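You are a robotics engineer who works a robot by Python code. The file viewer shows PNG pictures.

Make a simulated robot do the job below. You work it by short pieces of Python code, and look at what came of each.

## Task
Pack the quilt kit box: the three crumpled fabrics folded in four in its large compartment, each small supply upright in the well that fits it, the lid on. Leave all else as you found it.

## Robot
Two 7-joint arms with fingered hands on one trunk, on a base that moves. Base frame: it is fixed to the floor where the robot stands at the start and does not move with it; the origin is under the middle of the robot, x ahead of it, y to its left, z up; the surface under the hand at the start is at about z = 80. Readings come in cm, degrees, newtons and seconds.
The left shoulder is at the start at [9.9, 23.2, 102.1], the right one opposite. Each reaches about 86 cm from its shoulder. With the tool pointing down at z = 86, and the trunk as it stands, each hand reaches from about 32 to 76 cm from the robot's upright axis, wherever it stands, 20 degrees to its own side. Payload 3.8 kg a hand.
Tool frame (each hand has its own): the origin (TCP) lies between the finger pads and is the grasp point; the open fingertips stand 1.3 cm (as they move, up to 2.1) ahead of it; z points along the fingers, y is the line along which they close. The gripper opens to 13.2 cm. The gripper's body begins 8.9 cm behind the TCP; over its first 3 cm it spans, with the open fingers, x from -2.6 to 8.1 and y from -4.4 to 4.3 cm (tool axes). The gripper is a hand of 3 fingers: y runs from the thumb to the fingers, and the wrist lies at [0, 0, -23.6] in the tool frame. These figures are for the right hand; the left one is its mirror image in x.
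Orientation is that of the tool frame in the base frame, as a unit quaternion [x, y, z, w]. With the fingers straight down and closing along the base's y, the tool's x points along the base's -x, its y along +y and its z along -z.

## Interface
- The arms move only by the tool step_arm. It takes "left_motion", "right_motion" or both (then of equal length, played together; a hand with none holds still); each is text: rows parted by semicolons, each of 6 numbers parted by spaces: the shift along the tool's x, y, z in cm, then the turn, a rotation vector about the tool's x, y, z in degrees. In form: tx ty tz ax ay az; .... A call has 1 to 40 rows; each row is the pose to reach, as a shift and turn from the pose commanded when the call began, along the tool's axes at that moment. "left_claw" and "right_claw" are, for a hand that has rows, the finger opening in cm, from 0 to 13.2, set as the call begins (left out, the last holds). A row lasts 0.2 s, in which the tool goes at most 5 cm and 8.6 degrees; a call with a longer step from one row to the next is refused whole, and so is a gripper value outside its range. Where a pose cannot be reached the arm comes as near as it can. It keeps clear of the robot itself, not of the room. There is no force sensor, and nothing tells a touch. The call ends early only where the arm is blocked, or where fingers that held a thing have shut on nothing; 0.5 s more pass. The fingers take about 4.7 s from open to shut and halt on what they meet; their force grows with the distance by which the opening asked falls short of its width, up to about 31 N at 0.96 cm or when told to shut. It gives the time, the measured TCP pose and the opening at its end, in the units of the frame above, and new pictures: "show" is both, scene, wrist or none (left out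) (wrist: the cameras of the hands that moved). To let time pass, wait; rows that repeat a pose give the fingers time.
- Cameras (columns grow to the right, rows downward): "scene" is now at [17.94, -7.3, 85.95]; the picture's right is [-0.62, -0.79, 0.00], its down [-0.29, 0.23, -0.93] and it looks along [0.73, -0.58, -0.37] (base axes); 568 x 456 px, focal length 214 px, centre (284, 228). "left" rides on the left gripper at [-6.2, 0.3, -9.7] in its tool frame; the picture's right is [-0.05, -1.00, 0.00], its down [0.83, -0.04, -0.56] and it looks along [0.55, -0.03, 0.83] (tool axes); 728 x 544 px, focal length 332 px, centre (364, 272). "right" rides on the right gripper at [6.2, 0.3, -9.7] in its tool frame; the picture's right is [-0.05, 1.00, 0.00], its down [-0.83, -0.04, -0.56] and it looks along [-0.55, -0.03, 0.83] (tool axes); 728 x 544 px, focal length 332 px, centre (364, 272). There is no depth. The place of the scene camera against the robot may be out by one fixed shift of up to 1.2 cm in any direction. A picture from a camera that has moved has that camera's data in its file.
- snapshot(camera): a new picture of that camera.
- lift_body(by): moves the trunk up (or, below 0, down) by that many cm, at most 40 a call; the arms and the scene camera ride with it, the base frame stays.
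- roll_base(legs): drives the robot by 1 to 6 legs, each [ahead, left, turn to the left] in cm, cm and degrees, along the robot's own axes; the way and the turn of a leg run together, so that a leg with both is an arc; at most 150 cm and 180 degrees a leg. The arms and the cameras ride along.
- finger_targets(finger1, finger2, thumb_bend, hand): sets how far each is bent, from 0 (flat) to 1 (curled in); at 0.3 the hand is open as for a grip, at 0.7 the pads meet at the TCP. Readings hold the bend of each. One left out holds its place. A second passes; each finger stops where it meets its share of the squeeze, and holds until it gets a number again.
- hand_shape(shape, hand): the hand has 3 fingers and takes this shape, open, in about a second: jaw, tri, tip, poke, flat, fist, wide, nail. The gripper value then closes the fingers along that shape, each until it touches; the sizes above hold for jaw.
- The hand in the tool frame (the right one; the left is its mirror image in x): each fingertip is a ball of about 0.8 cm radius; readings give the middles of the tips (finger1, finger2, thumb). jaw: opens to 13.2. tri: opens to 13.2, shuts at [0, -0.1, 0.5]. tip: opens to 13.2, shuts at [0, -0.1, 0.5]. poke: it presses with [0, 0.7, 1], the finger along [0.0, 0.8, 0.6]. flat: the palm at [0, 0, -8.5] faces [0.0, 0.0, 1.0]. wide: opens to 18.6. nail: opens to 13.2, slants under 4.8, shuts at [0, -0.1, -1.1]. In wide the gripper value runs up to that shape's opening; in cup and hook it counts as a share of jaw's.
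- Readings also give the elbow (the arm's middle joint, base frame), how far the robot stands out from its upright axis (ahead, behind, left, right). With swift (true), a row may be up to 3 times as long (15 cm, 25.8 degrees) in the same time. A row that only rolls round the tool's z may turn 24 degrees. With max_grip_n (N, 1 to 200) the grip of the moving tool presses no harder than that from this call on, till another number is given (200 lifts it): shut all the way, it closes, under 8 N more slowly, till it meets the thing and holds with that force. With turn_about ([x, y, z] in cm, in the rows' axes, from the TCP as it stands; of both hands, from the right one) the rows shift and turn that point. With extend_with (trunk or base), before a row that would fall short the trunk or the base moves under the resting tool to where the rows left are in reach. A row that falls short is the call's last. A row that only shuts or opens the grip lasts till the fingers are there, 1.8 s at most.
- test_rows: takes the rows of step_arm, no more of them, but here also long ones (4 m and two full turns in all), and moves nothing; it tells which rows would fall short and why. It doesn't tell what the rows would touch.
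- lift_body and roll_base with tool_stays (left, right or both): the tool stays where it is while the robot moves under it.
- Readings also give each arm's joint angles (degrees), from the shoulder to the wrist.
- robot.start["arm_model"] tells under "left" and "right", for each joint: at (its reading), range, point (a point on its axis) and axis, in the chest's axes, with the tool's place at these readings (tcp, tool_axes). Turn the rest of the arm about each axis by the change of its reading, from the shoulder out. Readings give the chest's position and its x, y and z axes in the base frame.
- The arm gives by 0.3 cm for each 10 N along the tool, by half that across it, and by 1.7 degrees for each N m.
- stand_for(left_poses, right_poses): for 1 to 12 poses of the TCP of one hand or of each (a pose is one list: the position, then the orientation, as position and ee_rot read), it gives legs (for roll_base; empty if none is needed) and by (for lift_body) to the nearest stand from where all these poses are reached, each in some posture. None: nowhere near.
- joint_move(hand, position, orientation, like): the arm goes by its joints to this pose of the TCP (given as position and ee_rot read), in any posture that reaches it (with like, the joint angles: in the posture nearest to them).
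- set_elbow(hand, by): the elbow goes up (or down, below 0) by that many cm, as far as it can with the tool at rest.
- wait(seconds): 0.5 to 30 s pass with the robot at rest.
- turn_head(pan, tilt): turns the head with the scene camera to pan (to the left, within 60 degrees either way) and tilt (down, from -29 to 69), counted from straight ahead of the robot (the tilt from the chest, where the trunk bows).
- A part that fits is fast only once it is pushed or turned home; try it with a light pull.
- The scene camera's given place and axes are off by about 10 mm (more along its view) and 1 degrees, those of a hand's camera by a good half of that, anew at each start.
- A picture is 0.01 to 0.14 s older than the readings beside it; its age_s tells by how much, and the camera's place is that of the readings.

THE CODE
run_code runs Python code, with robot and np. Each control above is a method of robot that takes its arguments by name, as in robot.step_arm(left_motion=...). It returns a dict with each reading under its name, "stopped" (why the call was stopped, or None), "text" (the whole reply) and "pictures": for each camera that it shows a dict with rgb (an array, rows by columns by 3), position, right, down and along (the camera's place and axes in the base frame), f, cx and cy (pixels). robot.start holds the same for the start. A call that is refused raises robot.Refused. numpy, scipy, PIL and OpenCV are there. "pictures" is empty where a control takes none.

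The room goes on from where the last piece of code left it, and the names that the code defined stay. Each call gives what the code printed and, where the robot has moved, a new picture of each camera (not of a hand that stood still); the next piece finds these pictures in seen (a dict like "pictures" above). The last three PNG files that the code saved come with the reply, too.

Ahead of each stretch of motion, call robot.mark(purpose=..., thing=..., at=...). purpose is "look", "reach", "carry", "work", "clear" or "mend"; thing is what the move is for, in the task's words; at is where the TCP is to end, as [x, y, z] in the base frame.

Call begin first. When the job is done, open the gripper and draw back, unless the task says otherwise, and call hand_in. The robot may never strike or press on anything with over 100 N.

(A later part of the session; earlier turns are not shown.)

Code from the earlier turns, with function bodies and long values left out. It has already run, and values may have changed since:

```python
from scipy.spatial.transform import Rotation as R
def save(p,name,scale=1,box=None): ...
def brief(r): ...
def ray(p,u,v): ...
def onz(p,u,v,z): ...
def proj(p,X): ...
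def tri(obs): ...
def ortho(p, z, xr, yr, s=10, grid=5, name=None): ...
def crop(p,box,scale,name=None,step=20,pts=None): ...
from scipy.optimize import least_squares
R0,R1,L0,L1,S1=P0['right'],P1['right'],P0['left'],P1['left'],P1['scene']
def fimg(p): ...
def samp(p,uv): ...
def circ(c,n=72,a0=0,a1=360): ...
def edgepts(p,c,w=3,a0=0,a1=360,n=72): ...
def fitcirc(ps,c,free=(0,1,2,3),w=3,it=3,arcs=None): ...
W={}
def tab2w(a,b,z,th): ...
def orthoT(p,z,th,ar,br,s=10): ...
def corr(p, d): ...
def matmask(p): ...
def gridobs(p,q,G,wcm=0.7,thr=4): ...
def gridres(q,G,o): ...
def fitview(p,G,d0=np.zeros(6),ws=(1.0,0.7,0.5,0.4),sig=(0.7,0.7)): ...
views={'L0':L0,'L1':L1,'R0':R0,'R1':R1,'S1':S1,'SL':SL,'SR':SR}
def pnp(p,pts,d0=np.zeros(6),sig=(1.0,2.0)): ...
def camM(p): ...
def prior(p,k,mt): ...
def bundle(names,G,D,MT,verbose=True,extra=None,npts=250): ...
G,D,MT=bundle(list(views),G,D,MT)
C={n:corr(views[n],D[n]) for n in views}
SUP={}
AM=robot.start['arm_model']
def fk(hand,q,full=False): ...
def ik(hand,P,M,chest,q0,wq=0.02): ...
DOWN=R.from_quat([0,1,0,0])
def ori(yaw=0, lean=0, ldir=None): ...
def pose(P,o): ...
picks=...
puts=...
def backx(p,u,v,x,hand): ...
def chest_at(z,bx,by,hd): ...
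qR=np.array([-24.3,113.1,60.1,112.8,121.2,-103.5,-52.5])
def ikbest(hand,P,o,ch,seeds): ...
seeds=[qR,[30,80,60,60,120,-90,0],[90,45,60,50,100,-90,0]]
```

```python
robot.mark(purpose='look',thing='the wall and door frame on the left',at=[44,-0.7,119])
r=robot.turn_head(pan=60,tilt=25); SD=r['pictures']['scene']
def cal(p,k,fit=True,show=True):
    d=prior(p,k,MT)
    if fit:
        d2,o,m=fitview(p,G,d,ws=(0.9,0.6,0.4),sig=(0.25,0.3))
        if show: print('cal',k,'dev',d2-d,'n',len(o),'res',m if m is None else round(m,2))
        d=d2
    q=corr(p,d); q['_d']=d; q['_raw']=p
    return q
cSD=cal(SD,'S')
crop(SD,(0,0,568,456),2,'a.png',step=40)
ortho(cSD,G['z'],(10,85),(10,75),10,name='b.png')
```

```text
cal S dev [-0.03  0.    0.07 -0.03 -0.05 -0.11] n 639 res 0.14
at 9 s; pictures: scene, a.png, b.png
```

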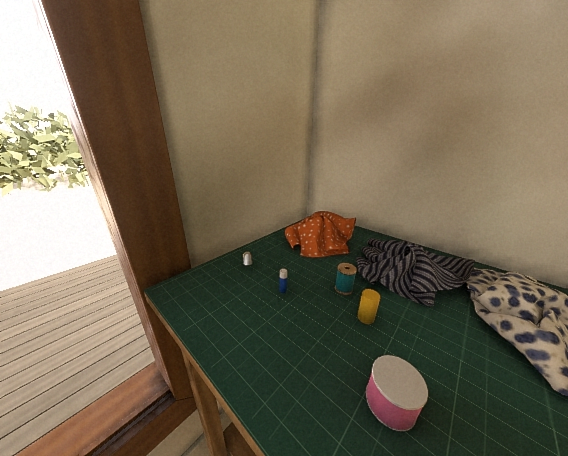

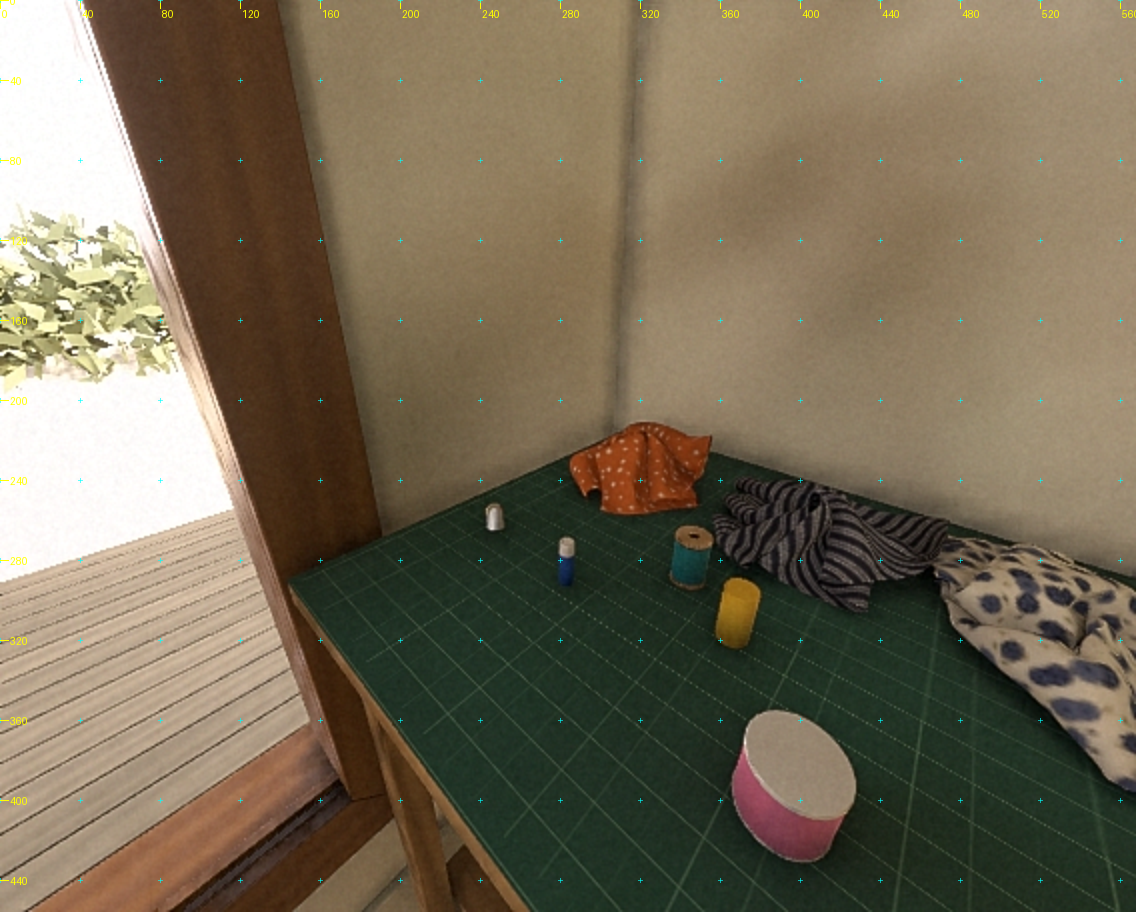

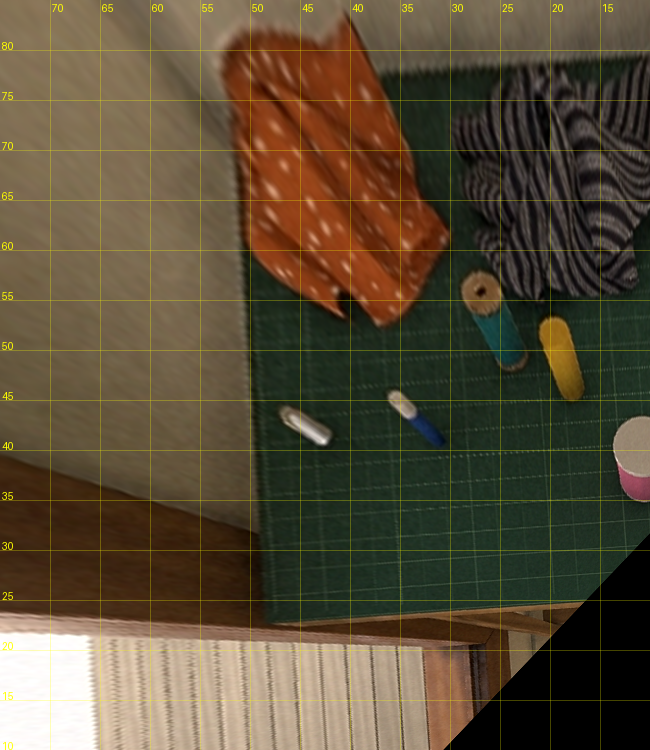

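```python
qL=np.array([117.2,33.8,-67.3,74.3,-69.8,106.0,-19.4])
for cz,bx,by,hd in [(110,5,-31,4),(105,4,-31,4),(114,6,-31,4)]:
    ch=chest_at(cz,bx,by,hd); print(cz,bx,by,hd)
    for n,y,l in [('pins',90,0),('ribbon',90,0),('spool',90,0),('blue',90,0),('thimble',0,0),('thimble',30,0)]:
        q,e,pts=ikbest('left',[*SUP[n][:2],SUP[n][2]-.7],ori(y,l),ch,[qL]); print('  pick',n,y,q.round(),round(e,1),pts[3].round())
    for n,y in [('ribbon',4),('ribbon',94),('pins',94),('yellow',94),('blue',94),('thimble',4),('thimble',184)]:
        q,e,pts=ikbest('left',[*W[n][:2],86],ori(y),ch,[qL]); print('  put',n,y,q.round(),round(e,1),pts[3].round())
picks=[pose([*SUP[n][:2],SUP[n][2]],ori(y)) for n,y in [('pins',90),('ribbon',90),('yellow',90),('spool',90),('blue',90),('thimble',0)]]
puts=[pose([*W[n][:2],87],ori(y)) for n,y in [('pins',94),('ribbon',4),('yellow',94),('spool',94),('blue',94),('thimble',4)]]
for k in (4,5,6):
    print(k,robot.stand_for(left_poses=picks[:k]+puts[:k])['text'])
```

```text
110 5 -31 4
  pick pins 90 [  34.   66.   -8.  141. -100.  112.   60.] 0.7 [17. 22. 97.]
  pick ribbon 90 [ 92. 107. -89. 127. -86.  67.  36.] 0.0 [ 13.  24. 119.]
  pick spool 90 [ 88.  93. -83.  83. -77.  74.   4.] 0.0 [ 20.  23. 116.]
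  pick blue 90 [ 88. 106. -92.  86. -71.  68.  -8.] 0.0 [ 14.  24. 118.]
  pick thimble 0 [  71.   93.  -76.   48.  -66.   75. -124.] 0.0 [ 19.  24. 113.]
  pick thimble 30 [ 72.  93. -78.  48. -65.  75. -94.] 0.0 [ 19.  24. 113.]
  put ribbon 4 [114.   6. -78.  59. -87.  86. -14.] 0.0 [ 40. -18. 111.]
  put ribbon 94 [115.   6. -80.  59. -85.  85.  76.] 0.0 [ 40. -18. 112.]
  put pins 94 [118.  -1. -80.  57. -84.  84.  82.] 0.0 [ 38. -22. 112.]
  put yellow 94 [117.   0. -79.  72. -86.  84.  96.] 0.0 [ 39. -21. 112.]
  put blue 94 [119. -10. -80.  30. -82.  86.  63.] 0.0 [ 36. -26. 111.]
  put thimble 4 [112.   9. -77.  90. -90.  87.  14.] 0.0 [ 41. -16. 111.]
  put thimble 184 [ 167.   -7. -132.   89.    1.   40.  146.] 0.0 [ 25. -29. 131.]
105 4 -31 4
  pick pins 90 [ 46.  75.  -3. 141. -85. 112.  64.] 1.6 [20. 23. 96.]
  pick ribbon 90 [102. 115. -83. 130. -80.  75.  34.] 0.0 [ 12.  24. 115.]
  pick spool 90 [ 98.  99. -79.  86. -77.  81.   5.] 0.0 [ 20.  23. 112.]
  pick blue 90 [ 99. 113. -88.  88. -72.  76.  -8.] 0.0 [ 12.  24. 114.]
  pick thimble 0 [  85.  101.  -80.   53.  -66.   79. -123.] 0.0 [ 18.  24. 110.]
  pick thimble 30 [ 86. 101. -81.  53. -65.  79. -93.] 0.0 [ 18.  24. 110.]
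  put ribbon 4 [124.  10. -75.  62. -86.  92. -11.] 0.0 [ 41. -17. 109.]
  put ribbon 94 [125.  10. -77.  62. -83.  90.  78.] 0.0 [ 41. -17. 109.]
  put pins 94 [128.   3. -77.  60. -82.  89.  85.] 0.0 [ 40. -21. 110.]
  put yellow 94 [129.   4. -76.  74. -82.  88.  98.] 0.0 [ 40. -21. 110.]
  put blue 94 [129.  -4. -78.  36. -81.  90.  68.] 0.0 [ 38. -25. 109.]
  put thimble 4 [123.  11. -72.  91. -86.  92.  16.] 0.0 [ 42. -16. 108.]
  put thimble 184 [ 167.    7. -119.   91.  -28.   49.  168.] 0.0 [ 30. -23. 127.]
114 6 -31 4
  pick pins 90 [  47.   86.  -46.  141. -102.   82.   64.] 0.0 [ 17.  24. 112.]
  pick ribbon 90 [ 83. 101. -92. 124. -91.  62.  37.] 0.0 [ 15.  24. 122.]
  pick spool 90 [ 80.  87. -85.  79. -77.  69.   4.] 0.0 [ 21.  23. 118.]
  pick blue 90 [ 79. 100. -94.  83. -71.  62.  -9.] 0.0 [ 15.  24. 121.]
  pick thimble 0 [  61.   86.  -73.   42.  -67.   73. -126.] 0.0 [ 20.  24. 114.]
  pick thimble 30 [ 62.  86. -75.  42. -66.  73. -96.] 0.0 [ 20.  24. 114.]
  put ribbon 4 [106.   2. -81.  55. -88.  82. -16.] 0.0 [ 39. -18. 114.]
  put ribbon 94 [106.   3. -82.  55. -86.  81.  74.] 0.0 [ 39. -18. 114.]
  put pins 94 [109.  -5. -83.  54. -85.  81.  80.] 0.0 [ 37. -22. 114.]
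  put yellow 94 [108.  -3. -82.  70. -88.  81.  95.] 0.0 [ 38. -21. 114.]
  put blue 94 [111. -18. -82.  17. -82.  83.  56.] 0.0 [ 33. -28. 113.]
  put thimble 4 [104.   6. -81.  88. -93.  83.  13.] 0.0 [ 40. -16. 114.]
  put thimble 184 [ 159.  -12. -134.   87.    4.   36.  142.] 0.0 [ 25. -31. 132.]
4 legs: [[15.0, -37.5, 0.0]]
by: 0.0
5 legs: [[15.0, -37.5, 0.0]]
by: 0.0
6 legs: [[7.5, -30.0, 0.0]]
by: -30.0
at 9 s; pictures: scene
```

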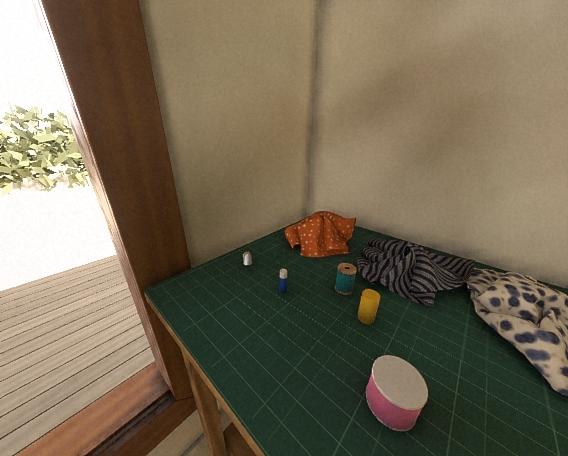

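```python
from scipy.spatial.transform import Slerp
ST={'r':r}
def upd(r):
    if 'left_position' in r: ST['r']=r
    return r
def cur(h):
    r=ST['r']; return np.array(r[h+'_position']),R.from_quat(r[h+'_ee_rot'])
def dense(P0,O0,wps,blend=4.0):
    Ps=[np.array(P0,float)];Os=[O0]
    for w in wps:
        Ps.append(np.array(w[0],float) if w[0] is not None else Ps[-1]); Os.append(w[1] if (len(w)>1 and w[1] is not None) else Os[-1])
    n=len(Ps)-1; L=[max(np.linalg.norm(Ps[i+1]-Ps[i]),np.degrees((Os[i+1]*Os[i].inv()).magnitude())*0.55,1e-3) for i in range(n)]
    def at(i,t): return Ps[i]+(Ps[i+1]-Ps[i])*t, R.from_rotvec((Os[i+1]*Os[i].inv()).as_rotvec()*t)*Os[i]
    b=[0]+[min(blend,L[i]*0.5,L[i+1]*0.5) for i in range(n-1)]+[0]
    out=[]
    for i in range(n):
        for t in np.linspace(b[i]/L[i],1-b[i+1]/L[i],30): out.append(at(i,t))
        if i<n-1 and b[i+1]>0:
            for t in np.linspace(0,1,20)[1:-1]:
                pa,oa=at(i,1-b[i+1]/L[i]*(1-t)); pb,ob=at(i+1,b[i+1]/L[i+1]*t)
                out.append((pa+(pb-pa)*t,R.from_rotvec((ob*oa.inv()).as_rotvec()*t)*oa))
    P=np.array([a for a,_ in out]); O=R.concatenate([o for _,o in out])
    return P,O
def timing(P,O,v,w,vend=None,n=None,acc=0.4):
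    ds=np.maximum(np.linalg.norm(np.diff(P,axis=0),axis=1)/v,np.degrees((O[1:]*O[:-1].inv()).magnitude())/w)+1e-9
    s=np.concatenate([[0],np.cumsum(ds)]); S=s[-1]
    def prof(n):
        k=np.arange(n); return np.minimum(1,np.minimum(acc*(k+1),(vend or acc)*(n-k)))
    if n is None:
        n=1
        while prof(n).sum()<S: n+=1
    pr=prof(n); tt=np.cumsum(pr)/pr.sum()*S
    return np.stack([np.interp(tt,s,P[:,i]) for i in range(3)],1),Slerp(s,O)(np.clip(tt,0,S))
def rowtext(P0,O0,P,O):
    t=O0.inv().apply(P-P0); a=np.degrees((O0.inv()*O).as_rotvec())
    return '; '.join(' '.join(f'{x:.3f}' for x in (*t[i],*a[i])) for i in range(len(P)))
CMD={}
def plan(left=None,right=None,v=4.5,w=8.0,blend=4.0,vend=None,n=None,hold=0,pre=0,base=None):
    H={h:wp for h,wp in (('left',left),('right',right)) if wp is not None}
    B={h:(base[h] if base and h in base else cur(h)) for h in H}
    Dn={h:dense(*B[h],H[h],blend) for h in H}
    N=max([len(timing(*Dn[h],v,w,vend)[0]) for h in H]+[n or 0]); out={}
    for h in H:
        P,O=timing(*Dn[h],v,w,vend,N)
        if hold: P=np.concatenate([P,[P[-1]]*hold]);O=R.concatenate([O]+[O[-1]]*hold)
        if pre: P=np.concatenate([[B[h][0]]*pre,P]);O=R.concatenate([B[h][1]]*pre+[O])
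        out[h]=(P,O,rowtext(*B[h],P,O))
    return out
def status(r,hs=('left','right')):
    print('t',r.get('clock'),'stopped:',r['stopped'],'base',r.get('robot x, y, heading'),'chest',r.get('chest position'))
    for h in hs: print(' ',h,r[h+'_position'],r[h+'_ee_rot'],'open',r[h+'_opening'],'q',r[h+'_joint angles'],'elb',r[h+'_elbow'])
def test(left=None,right=None,**k):
    pl=plan(left,right,**k); r=robot.test_rows(**{h+'_motion':pl[h][2] for h in pl}); print(len(list(pl.values())[0][0]),'rows:',r['text']); return r
def go(left=None,right=None,lc=None,rc=None,grip=None,show=None,extend=None,swift=False,**k):
    pl=plan(left,right,**k); a={h+'_motion':pl[h][2] for h in pl}
    if lc is not None: a['left_claw']=float(lc)
    if rc is not None: a['right_claw']=float(rc)
    if grip: a['max_grip_n']=grip
    if show: a['show']=show
    if extend: a['extend_with']=extend
    if swift: a['swift']=True
    r=upd(robot.step_arm(**a)); status(r,list(pl))
    for h in pl:
        CMD[h]=(pl[h][0][-1],pl[h][1][-1]); e=cur(h)[0]-CMD[h][0]
        print('   ',h,'rows',len(pl[h][0]),'err',e,'deg',round(np.degrees((cur(h)[1]*CMD[h][1].inv()).magnitude()),2))
    return r
robot.mark(purpose='reach',thing='the pin jar (stand from which supplies and wells are in reach)',at=[44,-0.6,119])
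r=upd(robot.roll_base(legs=[[3,-32,0]],tool_stays='left')); status(r)
if r['stopped'] is None:
    robot.mark(purpose='reach',thing='the pin jar',at=[44,-0.6,108])
    r=upd(robot.lift_body(by=-11)); status(r); print(r['chest axes'],r['stands out'])
    r=upd(robot.turn_head(pan=-5,tilt=15))
```

```text
t 16.3 stopped: None base [2.78, -32.16, -0.1] chest [1.27, -31.93, 118.23]
  left [44.05, -0.73, 119.34] [-0.001, 1.0, 0.0, -0.002] open 13.18 q [101.7, 80.8, -59.9, 97.2, -68.2, 112.4, -44.4] elb [23.1, 16.7, 130.68]
  right [32.14, -69.77, 116.78] [-0.001, 1.0, -0.001, 0.007] open 13.18 q [-24.1, 113.0, 60.3, 112.9, 121.2, -103.7, -52.4] elb [7.8, -85.19, 131.62]
t 18.2 stopped: None base [2.78, -32.16, -0.1] chest [7.13, -31.91, 106.94]
  left [44.03, -0.72, 108.46] [-0.001, 1.0, 0.0, 0.0] open 13.18 q [121.8, 93.0, -55.4, 108.6, -61.8, 115.2, -37.1] elb [25.99, 18.7, 118.1]
  right [32.09, -69.72, 105.92] [0.0, 1.0, -0.002, 0.006] open 13.18 q [-24.4, 101.7, 92.2, 121.3, 123.5, -115.5, -43.1] elb [12.29, -87.1, 115.1]
[[0.889, -0.0021, -0.4579], [0.0024, 1.0, 0.0], [0.4579, -0.0011, 0.889]] [50.0, 28.0, 57.0, 62.0]
at 20 s; pictures: scene, right, left
```

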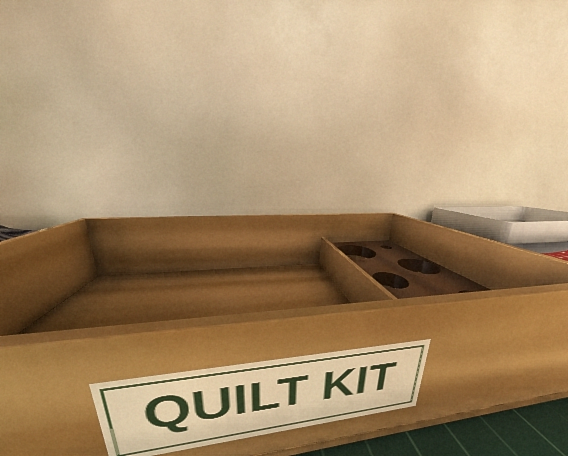

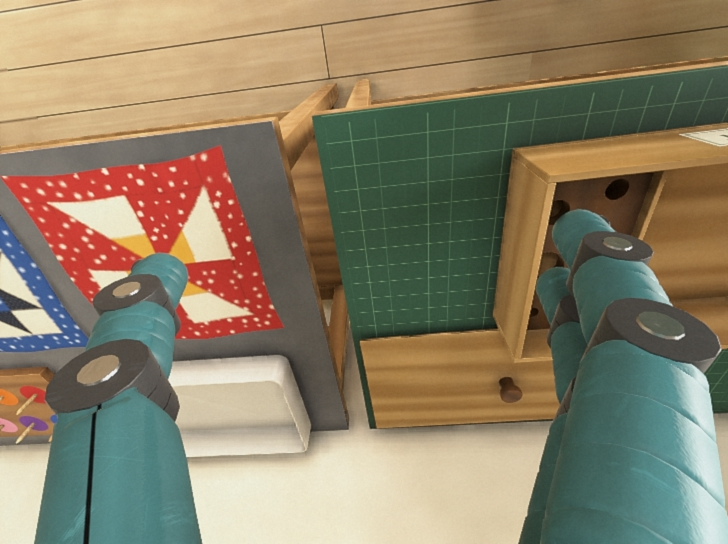

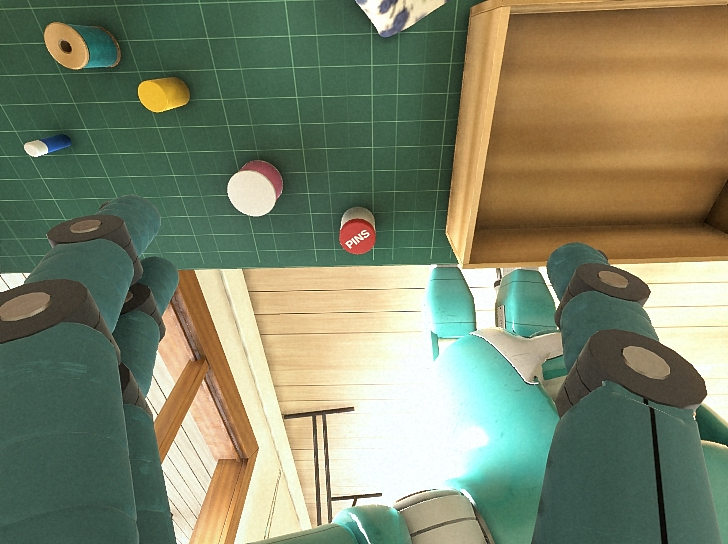

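```python
P2=dict(seen)
views['L2']=P2['left'];views['R2']=P2['right']
C['L2']=cal(P2['left'],'L');C['R2']=cal(P2['right'],'R');D['L2']=C['L2']['_d'];D['R2']=C['R2']['_d']
def chest_now():
    r=ST['r']; return np.array(r['chest position']),np.array(r['chest axes']).T
c=SUP['pins']
for y in (90,45,0):
    test(left=[([c[0],c[1],92],ori(y)),([c[0],c[1],84.4],None)])
    q,e,pts=ikbest('left',[c[0],c[1],84.4],ori(y),chest_now(),[ST['r']['left_joint angles']]); print(q.round(),round(e,1),pts[3].round())
for n in ('pins','ribbon','yellow','spool','blue'):
    c0=SUP[n]; ps=[C['L1'],C['L2'],C['S1'],C['SL']] if n!='pins' else [C['L0'],C['L1'],C['L2'],C['S1']]
    c,m=fitcirc(ps,c0,w=2); print(n,c,2*c[3],m)
crop(P2['left'],(0,0,420,280),2.8,'a.png')
```

```text
cal L dev [ 0.11 -0.07 -0.06  0.01 -0.07 -0.04] n 1116 res 0.22
cal R dev [-0.05 -0.1  -0.18  0.31  0.14  0.04] n 517 res 0.16
15 rows: left hand would fall short: row 14, 15 (row 14: joint 2, 4 at its end (1 is at the shoulder); short by 3.4 cm and 0.0 degrees; another posture of the arm reaches the last pose; with extend_with the robot looks for a place from which the rows are in reach)
left fingertips at the last pose, as now bent (base frame): [[25.3, 0.5, 83.9], [25.3, -1.9, 83.9], [40.2, -0.7, 84.0]]
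[-59. 108.  82. 141. -85.  74.  59.] 0.4 [ 16.  22. 116.]
9 rows: left hand would fall short: row 8, 9 (row 8: joint 2, 4 at its end (1 is at the shoulder); short by 2.5 cm and 0.0 degrees; another posture of the arm reaches the last pose; with extend_with the robot looks for a place from which the rows are in reach)
left fingertips at the last pose, as now bent (base frame): [[28.3, 5.3, 83.9], [26.6, 3.7, 83.9], [38.0, -6.0, 84.0]]
[-60. 108.  82. 141. -85.  74.  14.] 0.4 [ 16.  22. 116.]
8 rows: left hand would fall short: row 7, 8 (row 7: joint 2, 4 at its end (1 is at the shoulder); short by 3.4 cm and 0.0 degrees; another posture of the arm reaches the last pose; with extend_with the robot looks for a place from which the rows are in reach)
left fingertips at the last pose, as now bent (base frame): [[33.9, 6.7, 83.9], [31.5, 6.7, 83.9], [32.7, -8.2, 84.0]]
[-60. 108.  82. 141. -85.  74. -31.] 0.4 [ 16.  22. 116.]
pins [32.73 -0.74 84.62  2.18] 4.368776793368544 0.48348296939199975
ribbon [37.2  10.54 84.5   2.52] 5.03589968360081 0.2338560286363804
yellow [46.03 17.79 85.19  1.24] 2.4804266741304977 0.20544439637662912
spool [49.41 23.79 85.11  1.64] 3.2766766656746413 0.2457519022074307
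blue [40.84 30.98 84.97  0.63] 1.2593662890576678 0.2561952512726016
at 20 s; pictures: scene, a.png
```

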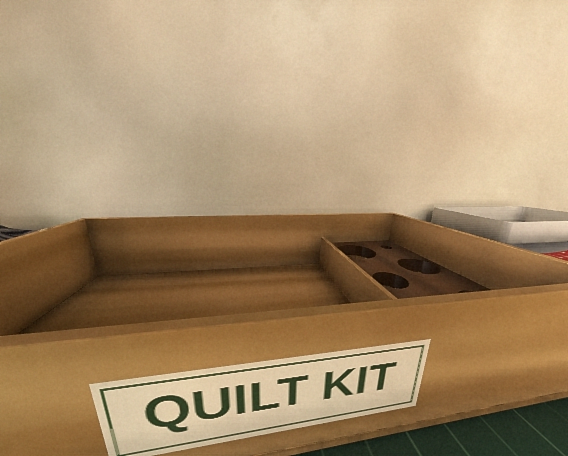

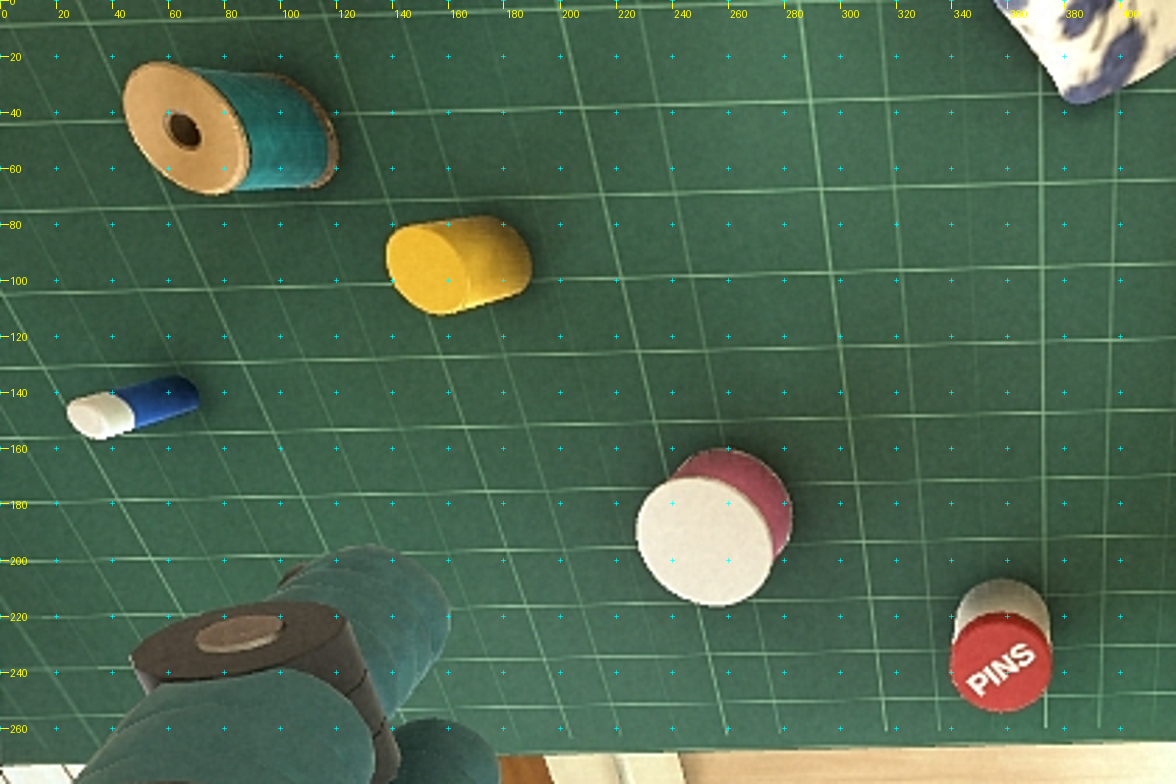

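```python
c=SUP['ribbon']
test(left=[([c[0],c[1],95],ori(4)),([c[0],c[1],84.4],None)])
pl=plan(left=[([c[0],c[1],95],ori(4)),([c[0],c[1],84.4],None),([c[0],c[1],96],None),([46,0,96],None),([50,-25,96],None),([*W['ribbon'][:2],94],None),([*W['ribbon'][:2],86],None)],blend=1)
print(robot.test_rows(left_motion=pl['left'][2])['text'])
```

```text
9 rows: every row is in reach
left fingertips at the last pose, as now bent (base frame): [[37.8, 18.0, 83.9], [35.4, 17.8, 83.9], [37.7, 3.1, 84.0]]
every row is in reach
left fingertips at the last pose, as now bent (base frame): [[52.8, -37.4, 85.5], [50.4, -37.6, 85.5], [52.6, -52.3, 85.6]]
at 20 s; pictures: scene
```

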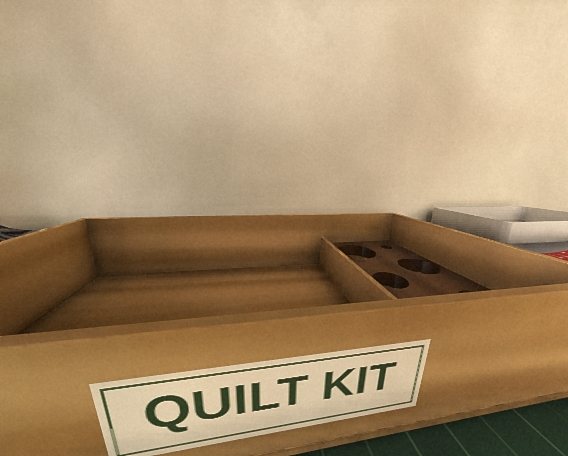

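```python
c=SUP['ribbon']
robot.mark(purpose='reach',thing='the ribbon roll',at=[c[0],c[1],84.5])
r=go(left=[([c[0],c[1],95],ori(4)),([c[0],c[1],87.5],None)],lc=7.0,show='wrist')
print(r['left_fingertips'],r['left_bend'])
views['L3']=r['pictures']['left']; C['L3']=cal(views['L3'],'L'); D['L3']=C['L3']['_d']
```

```text
t 21.7 stopped: None base [2.78, -32.16, -0.1] chest [7.15, -31.9, 106.94]
  left [37.13, 10.51, 87.49] [-0.035, 0.999, -0.001, -0.002] open 7.06 q [97.7, 123.4, -77.3, 129.3, -75.6, 75.2, -57.0] elb [10.51, 22.11, 118.11]
    left rows 8 err [-0.06 -0.03 -0.01] deg 0.26
[[-1.09, 4.27, 0.48], [1.21, 4.26, 0.47], [0.06, -4.52, 0.4]] [0.49, 0.49, 0.48]
cal L dev [ 0.04 -0.19  0.08  0.09 -0.16 -0.27] n 522 res 0.32
at 22 s; pictures: scene, left
```

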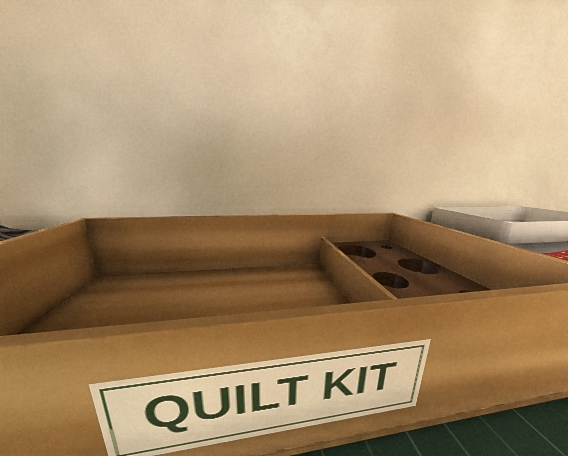

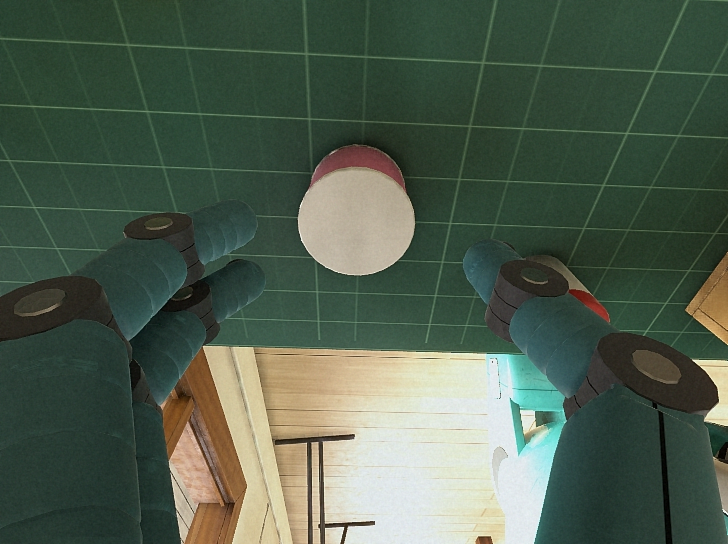

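```python
def totool(p,P,O):
    q=dict(p); q['position']=O.inv().apply(np.array(p['position'])-P)
    for k in ('right','down','along'): q[k]=O.inv().apply(np.array(p[k],float))
    return q
P,O=cur('left'); T3=totool(views['L3'],P,O); print({k:T3[k] for k in ('position','right','down','along')})
NOM={'L':{k:T3[k] for k in ('position','right','down','along','f','cx','cy')}}
P,O=cur('right'); T2=totool(views['R2'],np.array([32.09,-69.72,105.92]),R.from_quat([0,1,-.002,.006])); NOM['R']={k:T2[k] for k in ('position','right','down','along','f','cx','cy')}
def ballpts(q,X,rad=0.8,n=60):
    o=np.array(q['position']); d=np.array(X)-o; L=np.linalg.norm(d); d/=L
    e1=np.cross(d,[0,0,1.]);e1/=np.linalg.norm(e1);e2=np.cross(d,e1); t=np.linspace(0,2*np.pi,n,endpoint=False); rr=rad/np.sqrt(1-(rad/L)**2)
    return proj(q,np.array(X)+rr*(np.outer(np.cos(t),e1)+np.outer(np.sin(t),e2)))
qt=corr(NOM['L'],MT['L'])
tips=np.array([[-1.2,4.27,0.48],[1.2,4.27,0.48],[0,-4.45,0.4]])
pts=np.concatenate([ballpts(qt,t) for t in tips])
crop(views['L3'],(130,170,560,340),2.8,'a.png',pts=pts)
tips0=np.array([[-1.2,7.41,0.51],[1.2,7.41,0.51],[0,-7.53,0.4]])
crop(views['L2'],(60,170,660,340),2,'b.png',pts=np.concatenate([ballpts(qt,t) for t in tips0]))
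def backp(q,u,v,x):
    o,d=ray(q,u,v); return o+d*(x-o[0])/d[0]
for x in (-2.1,-2.3): print(backp(qt,160,222,x),backp(qt,40,302,x),backp(qt,537,276,x+1.2),backp(qt,655,367,x+1.2))
c,m=fitcirc([C['L3'],C['L2'],C['L0']],SUP['ribbon'],w=3); print(c,m)
```

```text
{'position': array([-6.21,  0.36, -9.8 ]), 'right': array([-0.05, -1.  , -0.  ]), 'down': array([ 0.83, -0.04, -0.56]), 'along': array([ 0.55, -0.03,  0.83])}
[-2.1   5.15 -1.86] [-2.1   5.54 -5.19] [-0.9  -5.16 -1.9 ] [-0.9  -6.18 -5.16]
[-2.3   4.88 -2.26] [-2.3   5.26 -5.43] [-1.1  -4.96 -2.21] [-1.1  -5.94 -5.34]
[37.21 10.54 84.51  2.5 ] 0.24058411492246776
at 22 s; pictures: a.png, b.png
```

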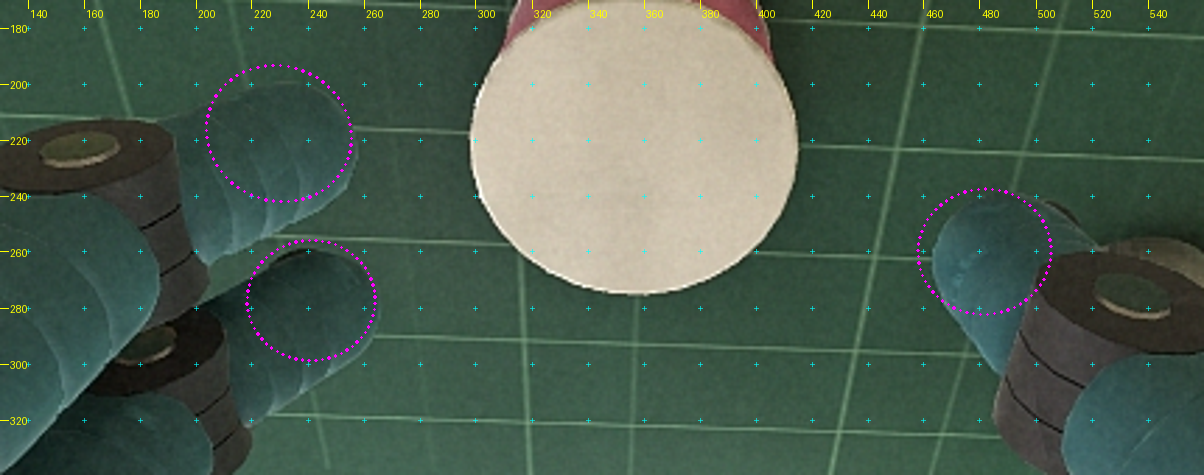

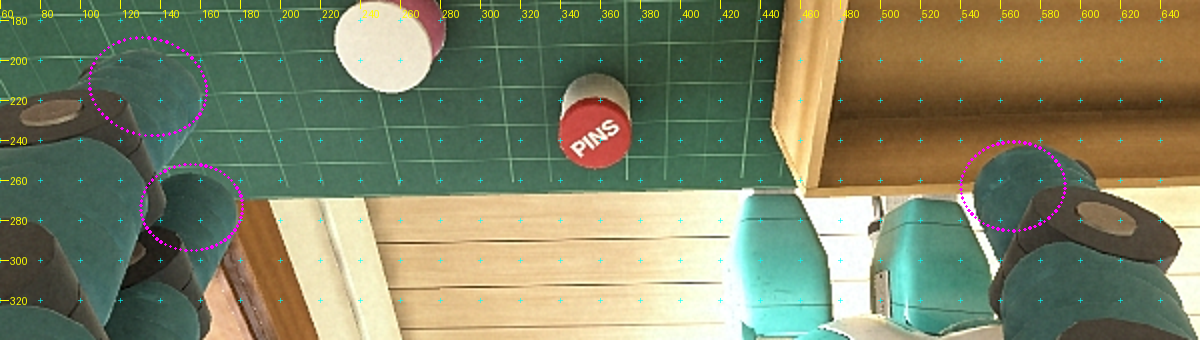

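```python
TC={'L':corr(NOM['L'],MT['L']+np.array([0,0,0,-0.07,-0.10,0])),'R':corr(NOM['R'],MT['R'])}
def truepose(q,k):
    Mw=camM(q);Mt=camM(TC[k]); O=R.from_matrix(Mw@Mt.T); return q['position']-O.apply(TC[k]['position']),O
Pt,Ot=truepose(C['L3'],'L'); P,O=cur('left'); off=Pt-P; print('true-told',off,np.degrees((Ot*O.inv()).as_rotvec()))
c=SUP['ribbon']=fitcirc([C['L3'],C['L2'],C['L0']],SUP['ribbon'],w=2)[0]
tgt=np.array([c[0],c[1],c[2]-0.75+0.48])-off+ori(4).apply([0,-0.03,0]); print(tgt)
robot.mark(purpose='reach',thing='the ribbon roll',at=list(tgt))
r=go(left=[(tgt,ori(4))],lc=6.2,v=2.5)
r=upd(robot.step_arm(left_motion='0 0 0 0 0 0',left_claw=0,max_grip_n=8,show='wrist')); status(r,['left']); print(r['left_fingertips'],r['left_bend'])
views['L4']=r['pictures']['left']; C['L4']=cal(views['L4'],'L'); D['L4']=C['L4']['_d']
```

```text
true-told [ 0.22 -0.1   0.19] [ 0.11 -0.03 -0.17]
[36.99 10.61 84.05]
t 22.8 stopped: None base [2.78, -32.16, -0.1] chest [7.14, -31.91, 106.94]
  left [37.03, 10.66, 84.03] [-0.036, 0.999, 0.002, 0.0] open 6.16 q [93.9, 121.9, -80.5, 130.2, -80.2, 69.0, -55.6] elb [11.39, 22.18, 117.9]
    left rows 3 err [ 0.04  0.05 -0.02] deg 0.26
t 24.3 stopped: None base [2.78, -32.16, -0.1] chest [7.15, -31.91, 106.94]
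  left [37.01, 10.63, 84.04] [-0.036, 0.999, 0.002, 0.0] open 4.25 q [93.9, 121.9, -80.5, 130.3, -80.2, 69.0, -55.5] elb [11.39, 22.18, 117.9]
[[-1.24, 2.92, 0.54], [1.24, 2.98, 0.5], [0.04, -2.86, 0.4]] [0.57, 0.57, 0.57]
cal L dev [ 0.08 -0.06 -0.07  0.08 -0.16 -0.24] n 380 res 0.35
at 24 s; pictures: scene, left
```

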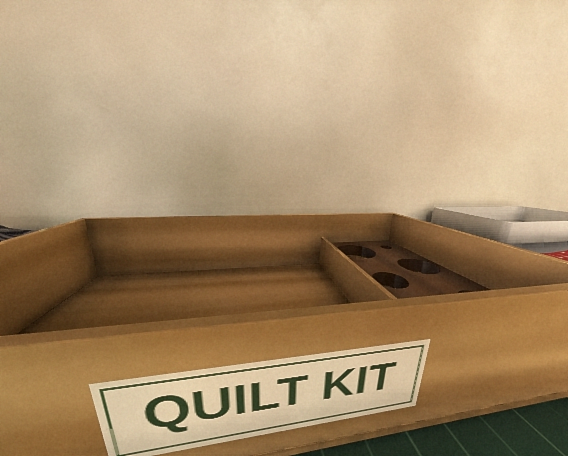

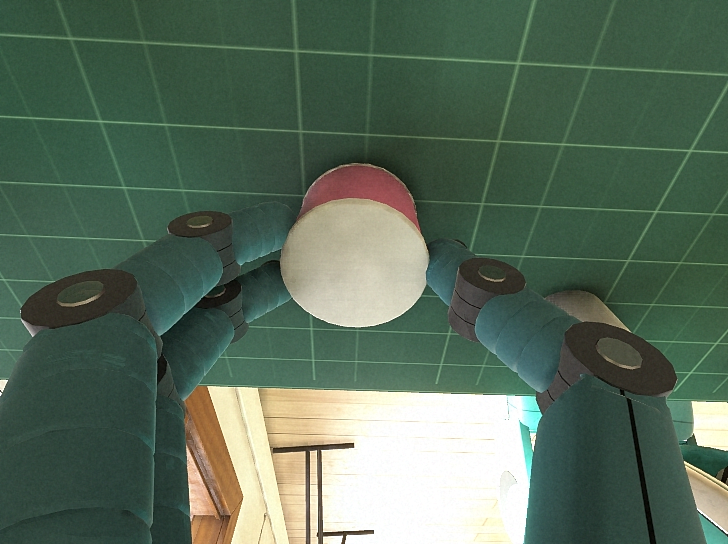

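```python
def inhand(q,k,c,h,arc,w=4,name=None):
    top,m1=fitcirc([q],c,free=(0,1,3),w=w); bot,m2=fitcirc([q],[top[0],top[1],c[2]-h,top[3]],free=(0,1),w=3,arcs=[arc])
    Pt,Ot=truepose(q,k); print('top',top,round(m1,2),'bot',bot,round(m2,2))
    return top,bot,Ot.inv().apply(top[:3]-Pt),Ot.inv().apply(bot[:3]-Pt)
c=SUP['ribbon']
top,bot,tT,tB=inhand(C['L4'],'L',c,c[2]-G['z'],(-55,60)); print(tT,tB)
crop(views['L4'],(260,140,460,340),4,'a.png',pts=np.concatenate([proj(C['L4'],circ(top)),proj(C['L4'],circ(bot,36,-80,80))]))
w=W['ribbon']
robot.mark(purpose='carry',thing='the ribbon roll',at=[w[0],w[1],86])
r=go(left=[([37.5,10.3,95.5],None),([50,-30,95.5],None),([w[0]-.2,w[1],94.5],None),([w[0]-.2,w[1],89.8],None)],show='wrist')
views['L5']=r['pictures']['left']; print(r['left_fingertips'])
```

```text
top [37.1  10.6  84.51  2.55] 0.42 bot [37.06 10.56 80.44  2.55] 0.03
[ 0.1   0.1  -0.31] [0.16 0.05 3.76]
t 28.3 stopped: None base [2.78, -32.16, -0.1] chest [7.13, -31.93, 107.0]
  left [51.8, -44.87, 89.84] [-0.034, 0.999, 0.003, 0.0] open 4.21 q [125.1, 18.3, -74.8, 69.5, -83.6, 92.7, -7.6] elb [43.0, -16.41, 111.91]
    left rows 18 err [-0.16 -0.    0.04] deg 0.26
[[-1.24, 2.92, 0.54], [1.24, 2.98, 0.5], [0.04, -2.86, 0.4]]
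at 28 s; pictures: scene, left, a.png
```

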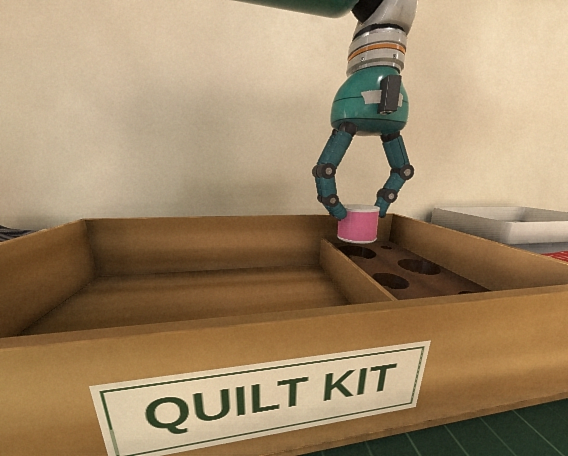

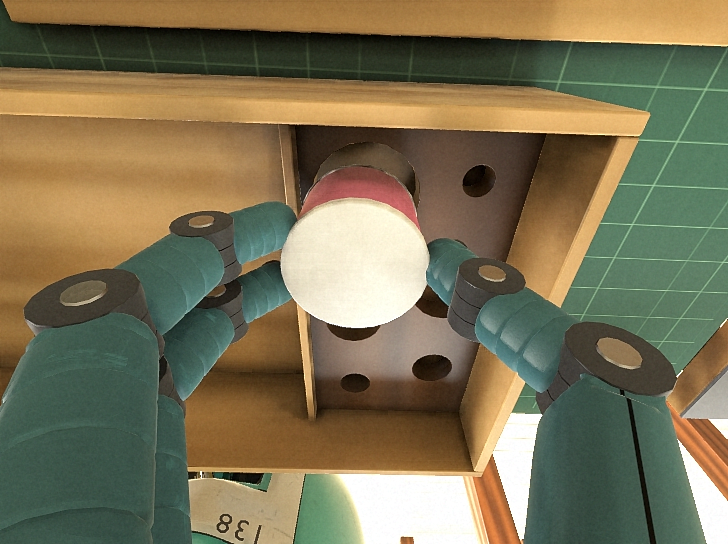

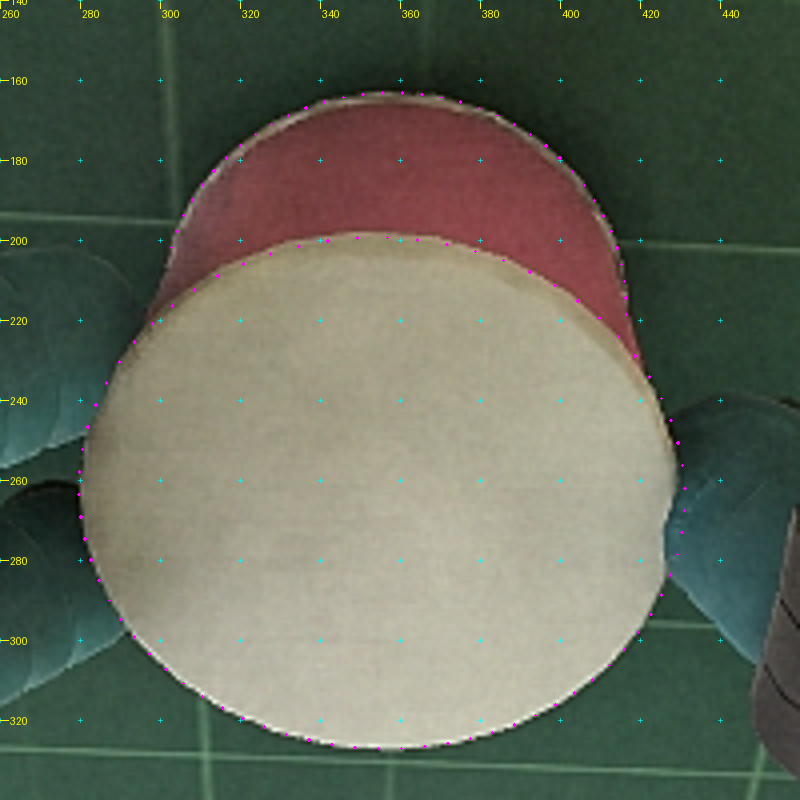

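```python
C['L5']=cal(views['L5'],'L'); D['L5']=C['L5']['_d']; S5=robot.snapshot(camera='scene')['pictures']['scene']
pts=np.concatenate([proj(C['L5'],circ(c,48)) for c in W.values()])
crop(views['L5'],(280,120,520,410),3.6,'a.png',pts=pts)
crop(views['L5'],(280,130,440,250),6,'b.png')
crop(S5,(300,170,460,300),6,'c.png')
```

```text
cal L dev [-0.24  0.09 -0.07 -0.35 -0.16 -0.36] n 145 res 0.15
at 28 s; pictures: a.png, b.png, c.png
```

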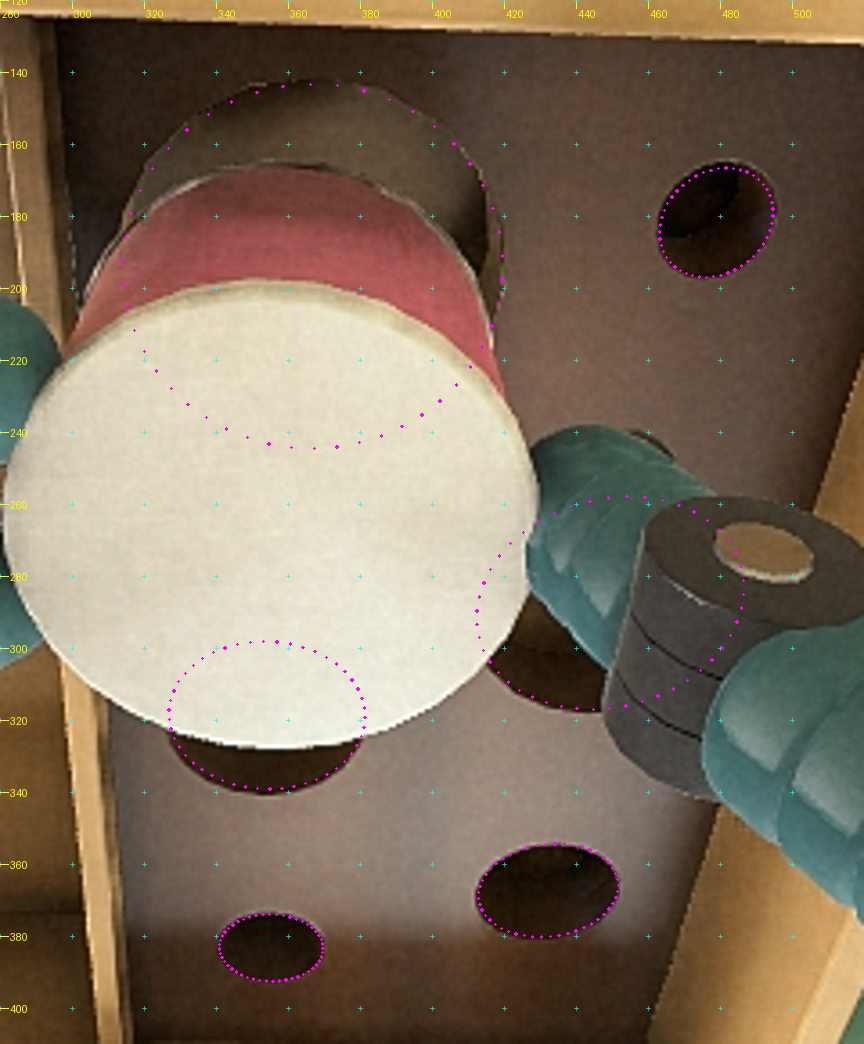

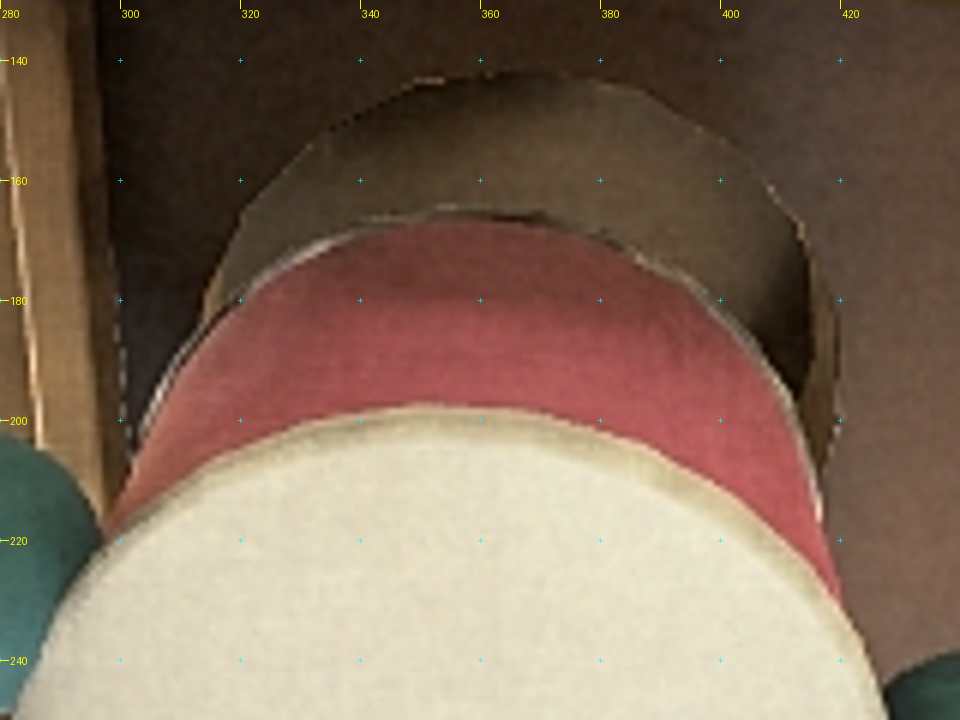

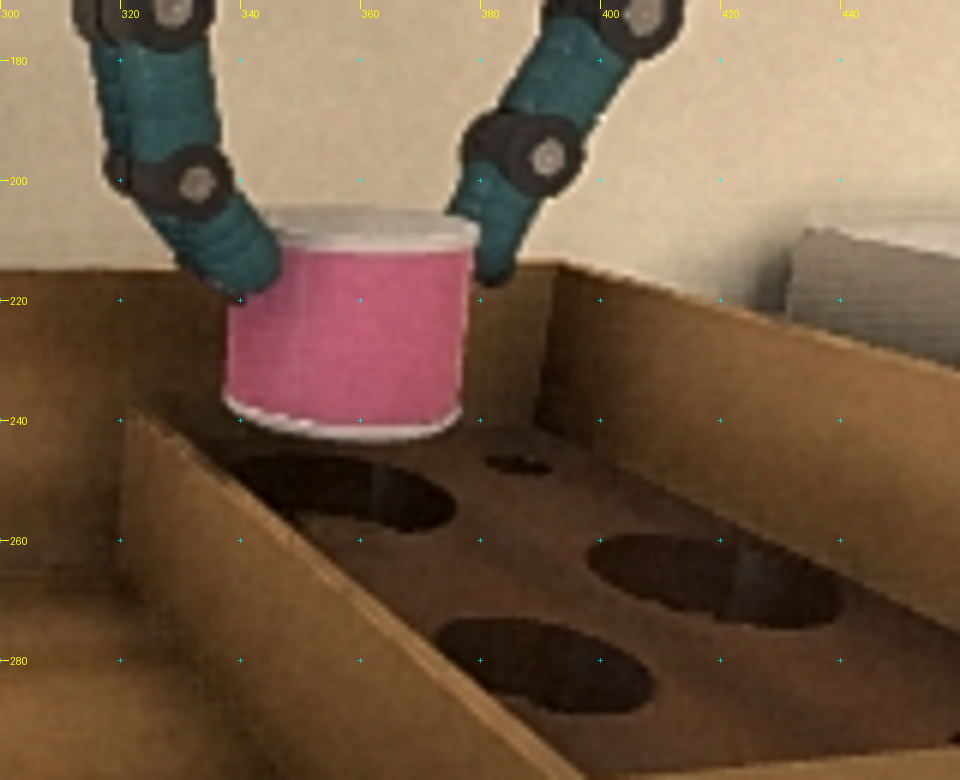

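```python
for n in ('blue','yellow','thimble'):
    c,m=fitcirc([C['R0'],C['R1'],C['L5']],W[n],w=3); print(n,'3view',c,m,'L5 only',*fitcirc([C['L5']],[*W[n][:2],84.45,W[n][3]],free=(0,1,3),w=3))
for z in (84.3,84.45,84.6):
    print(z,'ribbon well',*fitcirc([C['L5']],[*W['ribbon'][:2],z,2.6],free=(0,1,3),w=2.5,arcs=[(-85,70)]))
Pt,Ot=truepose(C['L5'],'L'); P,O=cur('left'); print('true-told',Pt-P,np.degrees((Ot*O.inv()).as_rotvec()))
b4=fitcirc([C['L4']],[37.1,10.56,G['z'],2.5],free=(0,1),w=2,arcs=[(-55,60)]); print(b4)
P4,O4=truepose(C['L4'],'L'); tB=O4.inv().apply(b4[0][:3]-P4); Bw=Pt+Ot.apply(tB); print('bottom if rigid',Bw,tB)
b5=fitcirc([C['L5']],[*Bw,2.5],free=(0,1),w=3,arcs=[(-55,60)]); print(b5)
t4=fitcirc([C['L4']],[37.1,10.56,84.6,2.5],free=(0,1,3),w=3,arcs=[(70,290)]); print(t4)
Tw=Pt+Ot.apply(O4.inv().apply(t4[0][:3]-P4)); print(Tw,fitcirc([C['L5']],[*Tw,2.5],free=(0,1,3),w=3,arcs=[(70,290)]))
crop(views['L5'],(280,130,440,250),6,'b.png',pts=proj(C['L5'],circ(b5[0],36,-80,80)))
```

```text
blue 3view [ 53.61 -50.02  84.41   0.76] 0.24854199710657793 L5 only [ 53.62 -50.    84.45   0.77] 0.21891302266833323
yellow 3view [ 40.51 -50.81  84.43   1.34] 0.24118294434042592 L5 only [ 40.53 -50.79  84.45   1.36] 0.032311380563438005
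thimble 3view [ 38.28 -45.72  84.44   1.04] 0.24548366507146432 L5 only [ 38.29 -45.7   84.45   1.05] 0.2141585963325888
84.3 ribbon well [ 52.12 -44.84  84.3    2.63] 0.26255484872392
84.45 ribbon well [ 52.19 -44.83  84.45   2.6 ] 0.25884199108827316
84.6 ribbon well [ 52.25 -44.83  84.6    2.57] 0.23281273227321292
true-told [0.19 0.28 0.32] [-0.11  0.25  0.12]
(array([37.12, 10.57, 80.44,  2.5 ]), 0.2125275958724589)
bottom if rigid [ 51.87 -44.54  86.4 ] [0.1  0.04 3.76]
(array([ 51.81, -44.59,  86.4 ,   2.5 ]), 0.42265983667246776)
(array([37.14, 10.61, 84.6 ,  2.5 ]), 0.27382163914277624)
[ 51.92 -44.5   90.55] (array([ 51.87, -44.51,  90.55,   2.5 ]), 0.27165109075394994)
at 28 s; pictures: b.png
```

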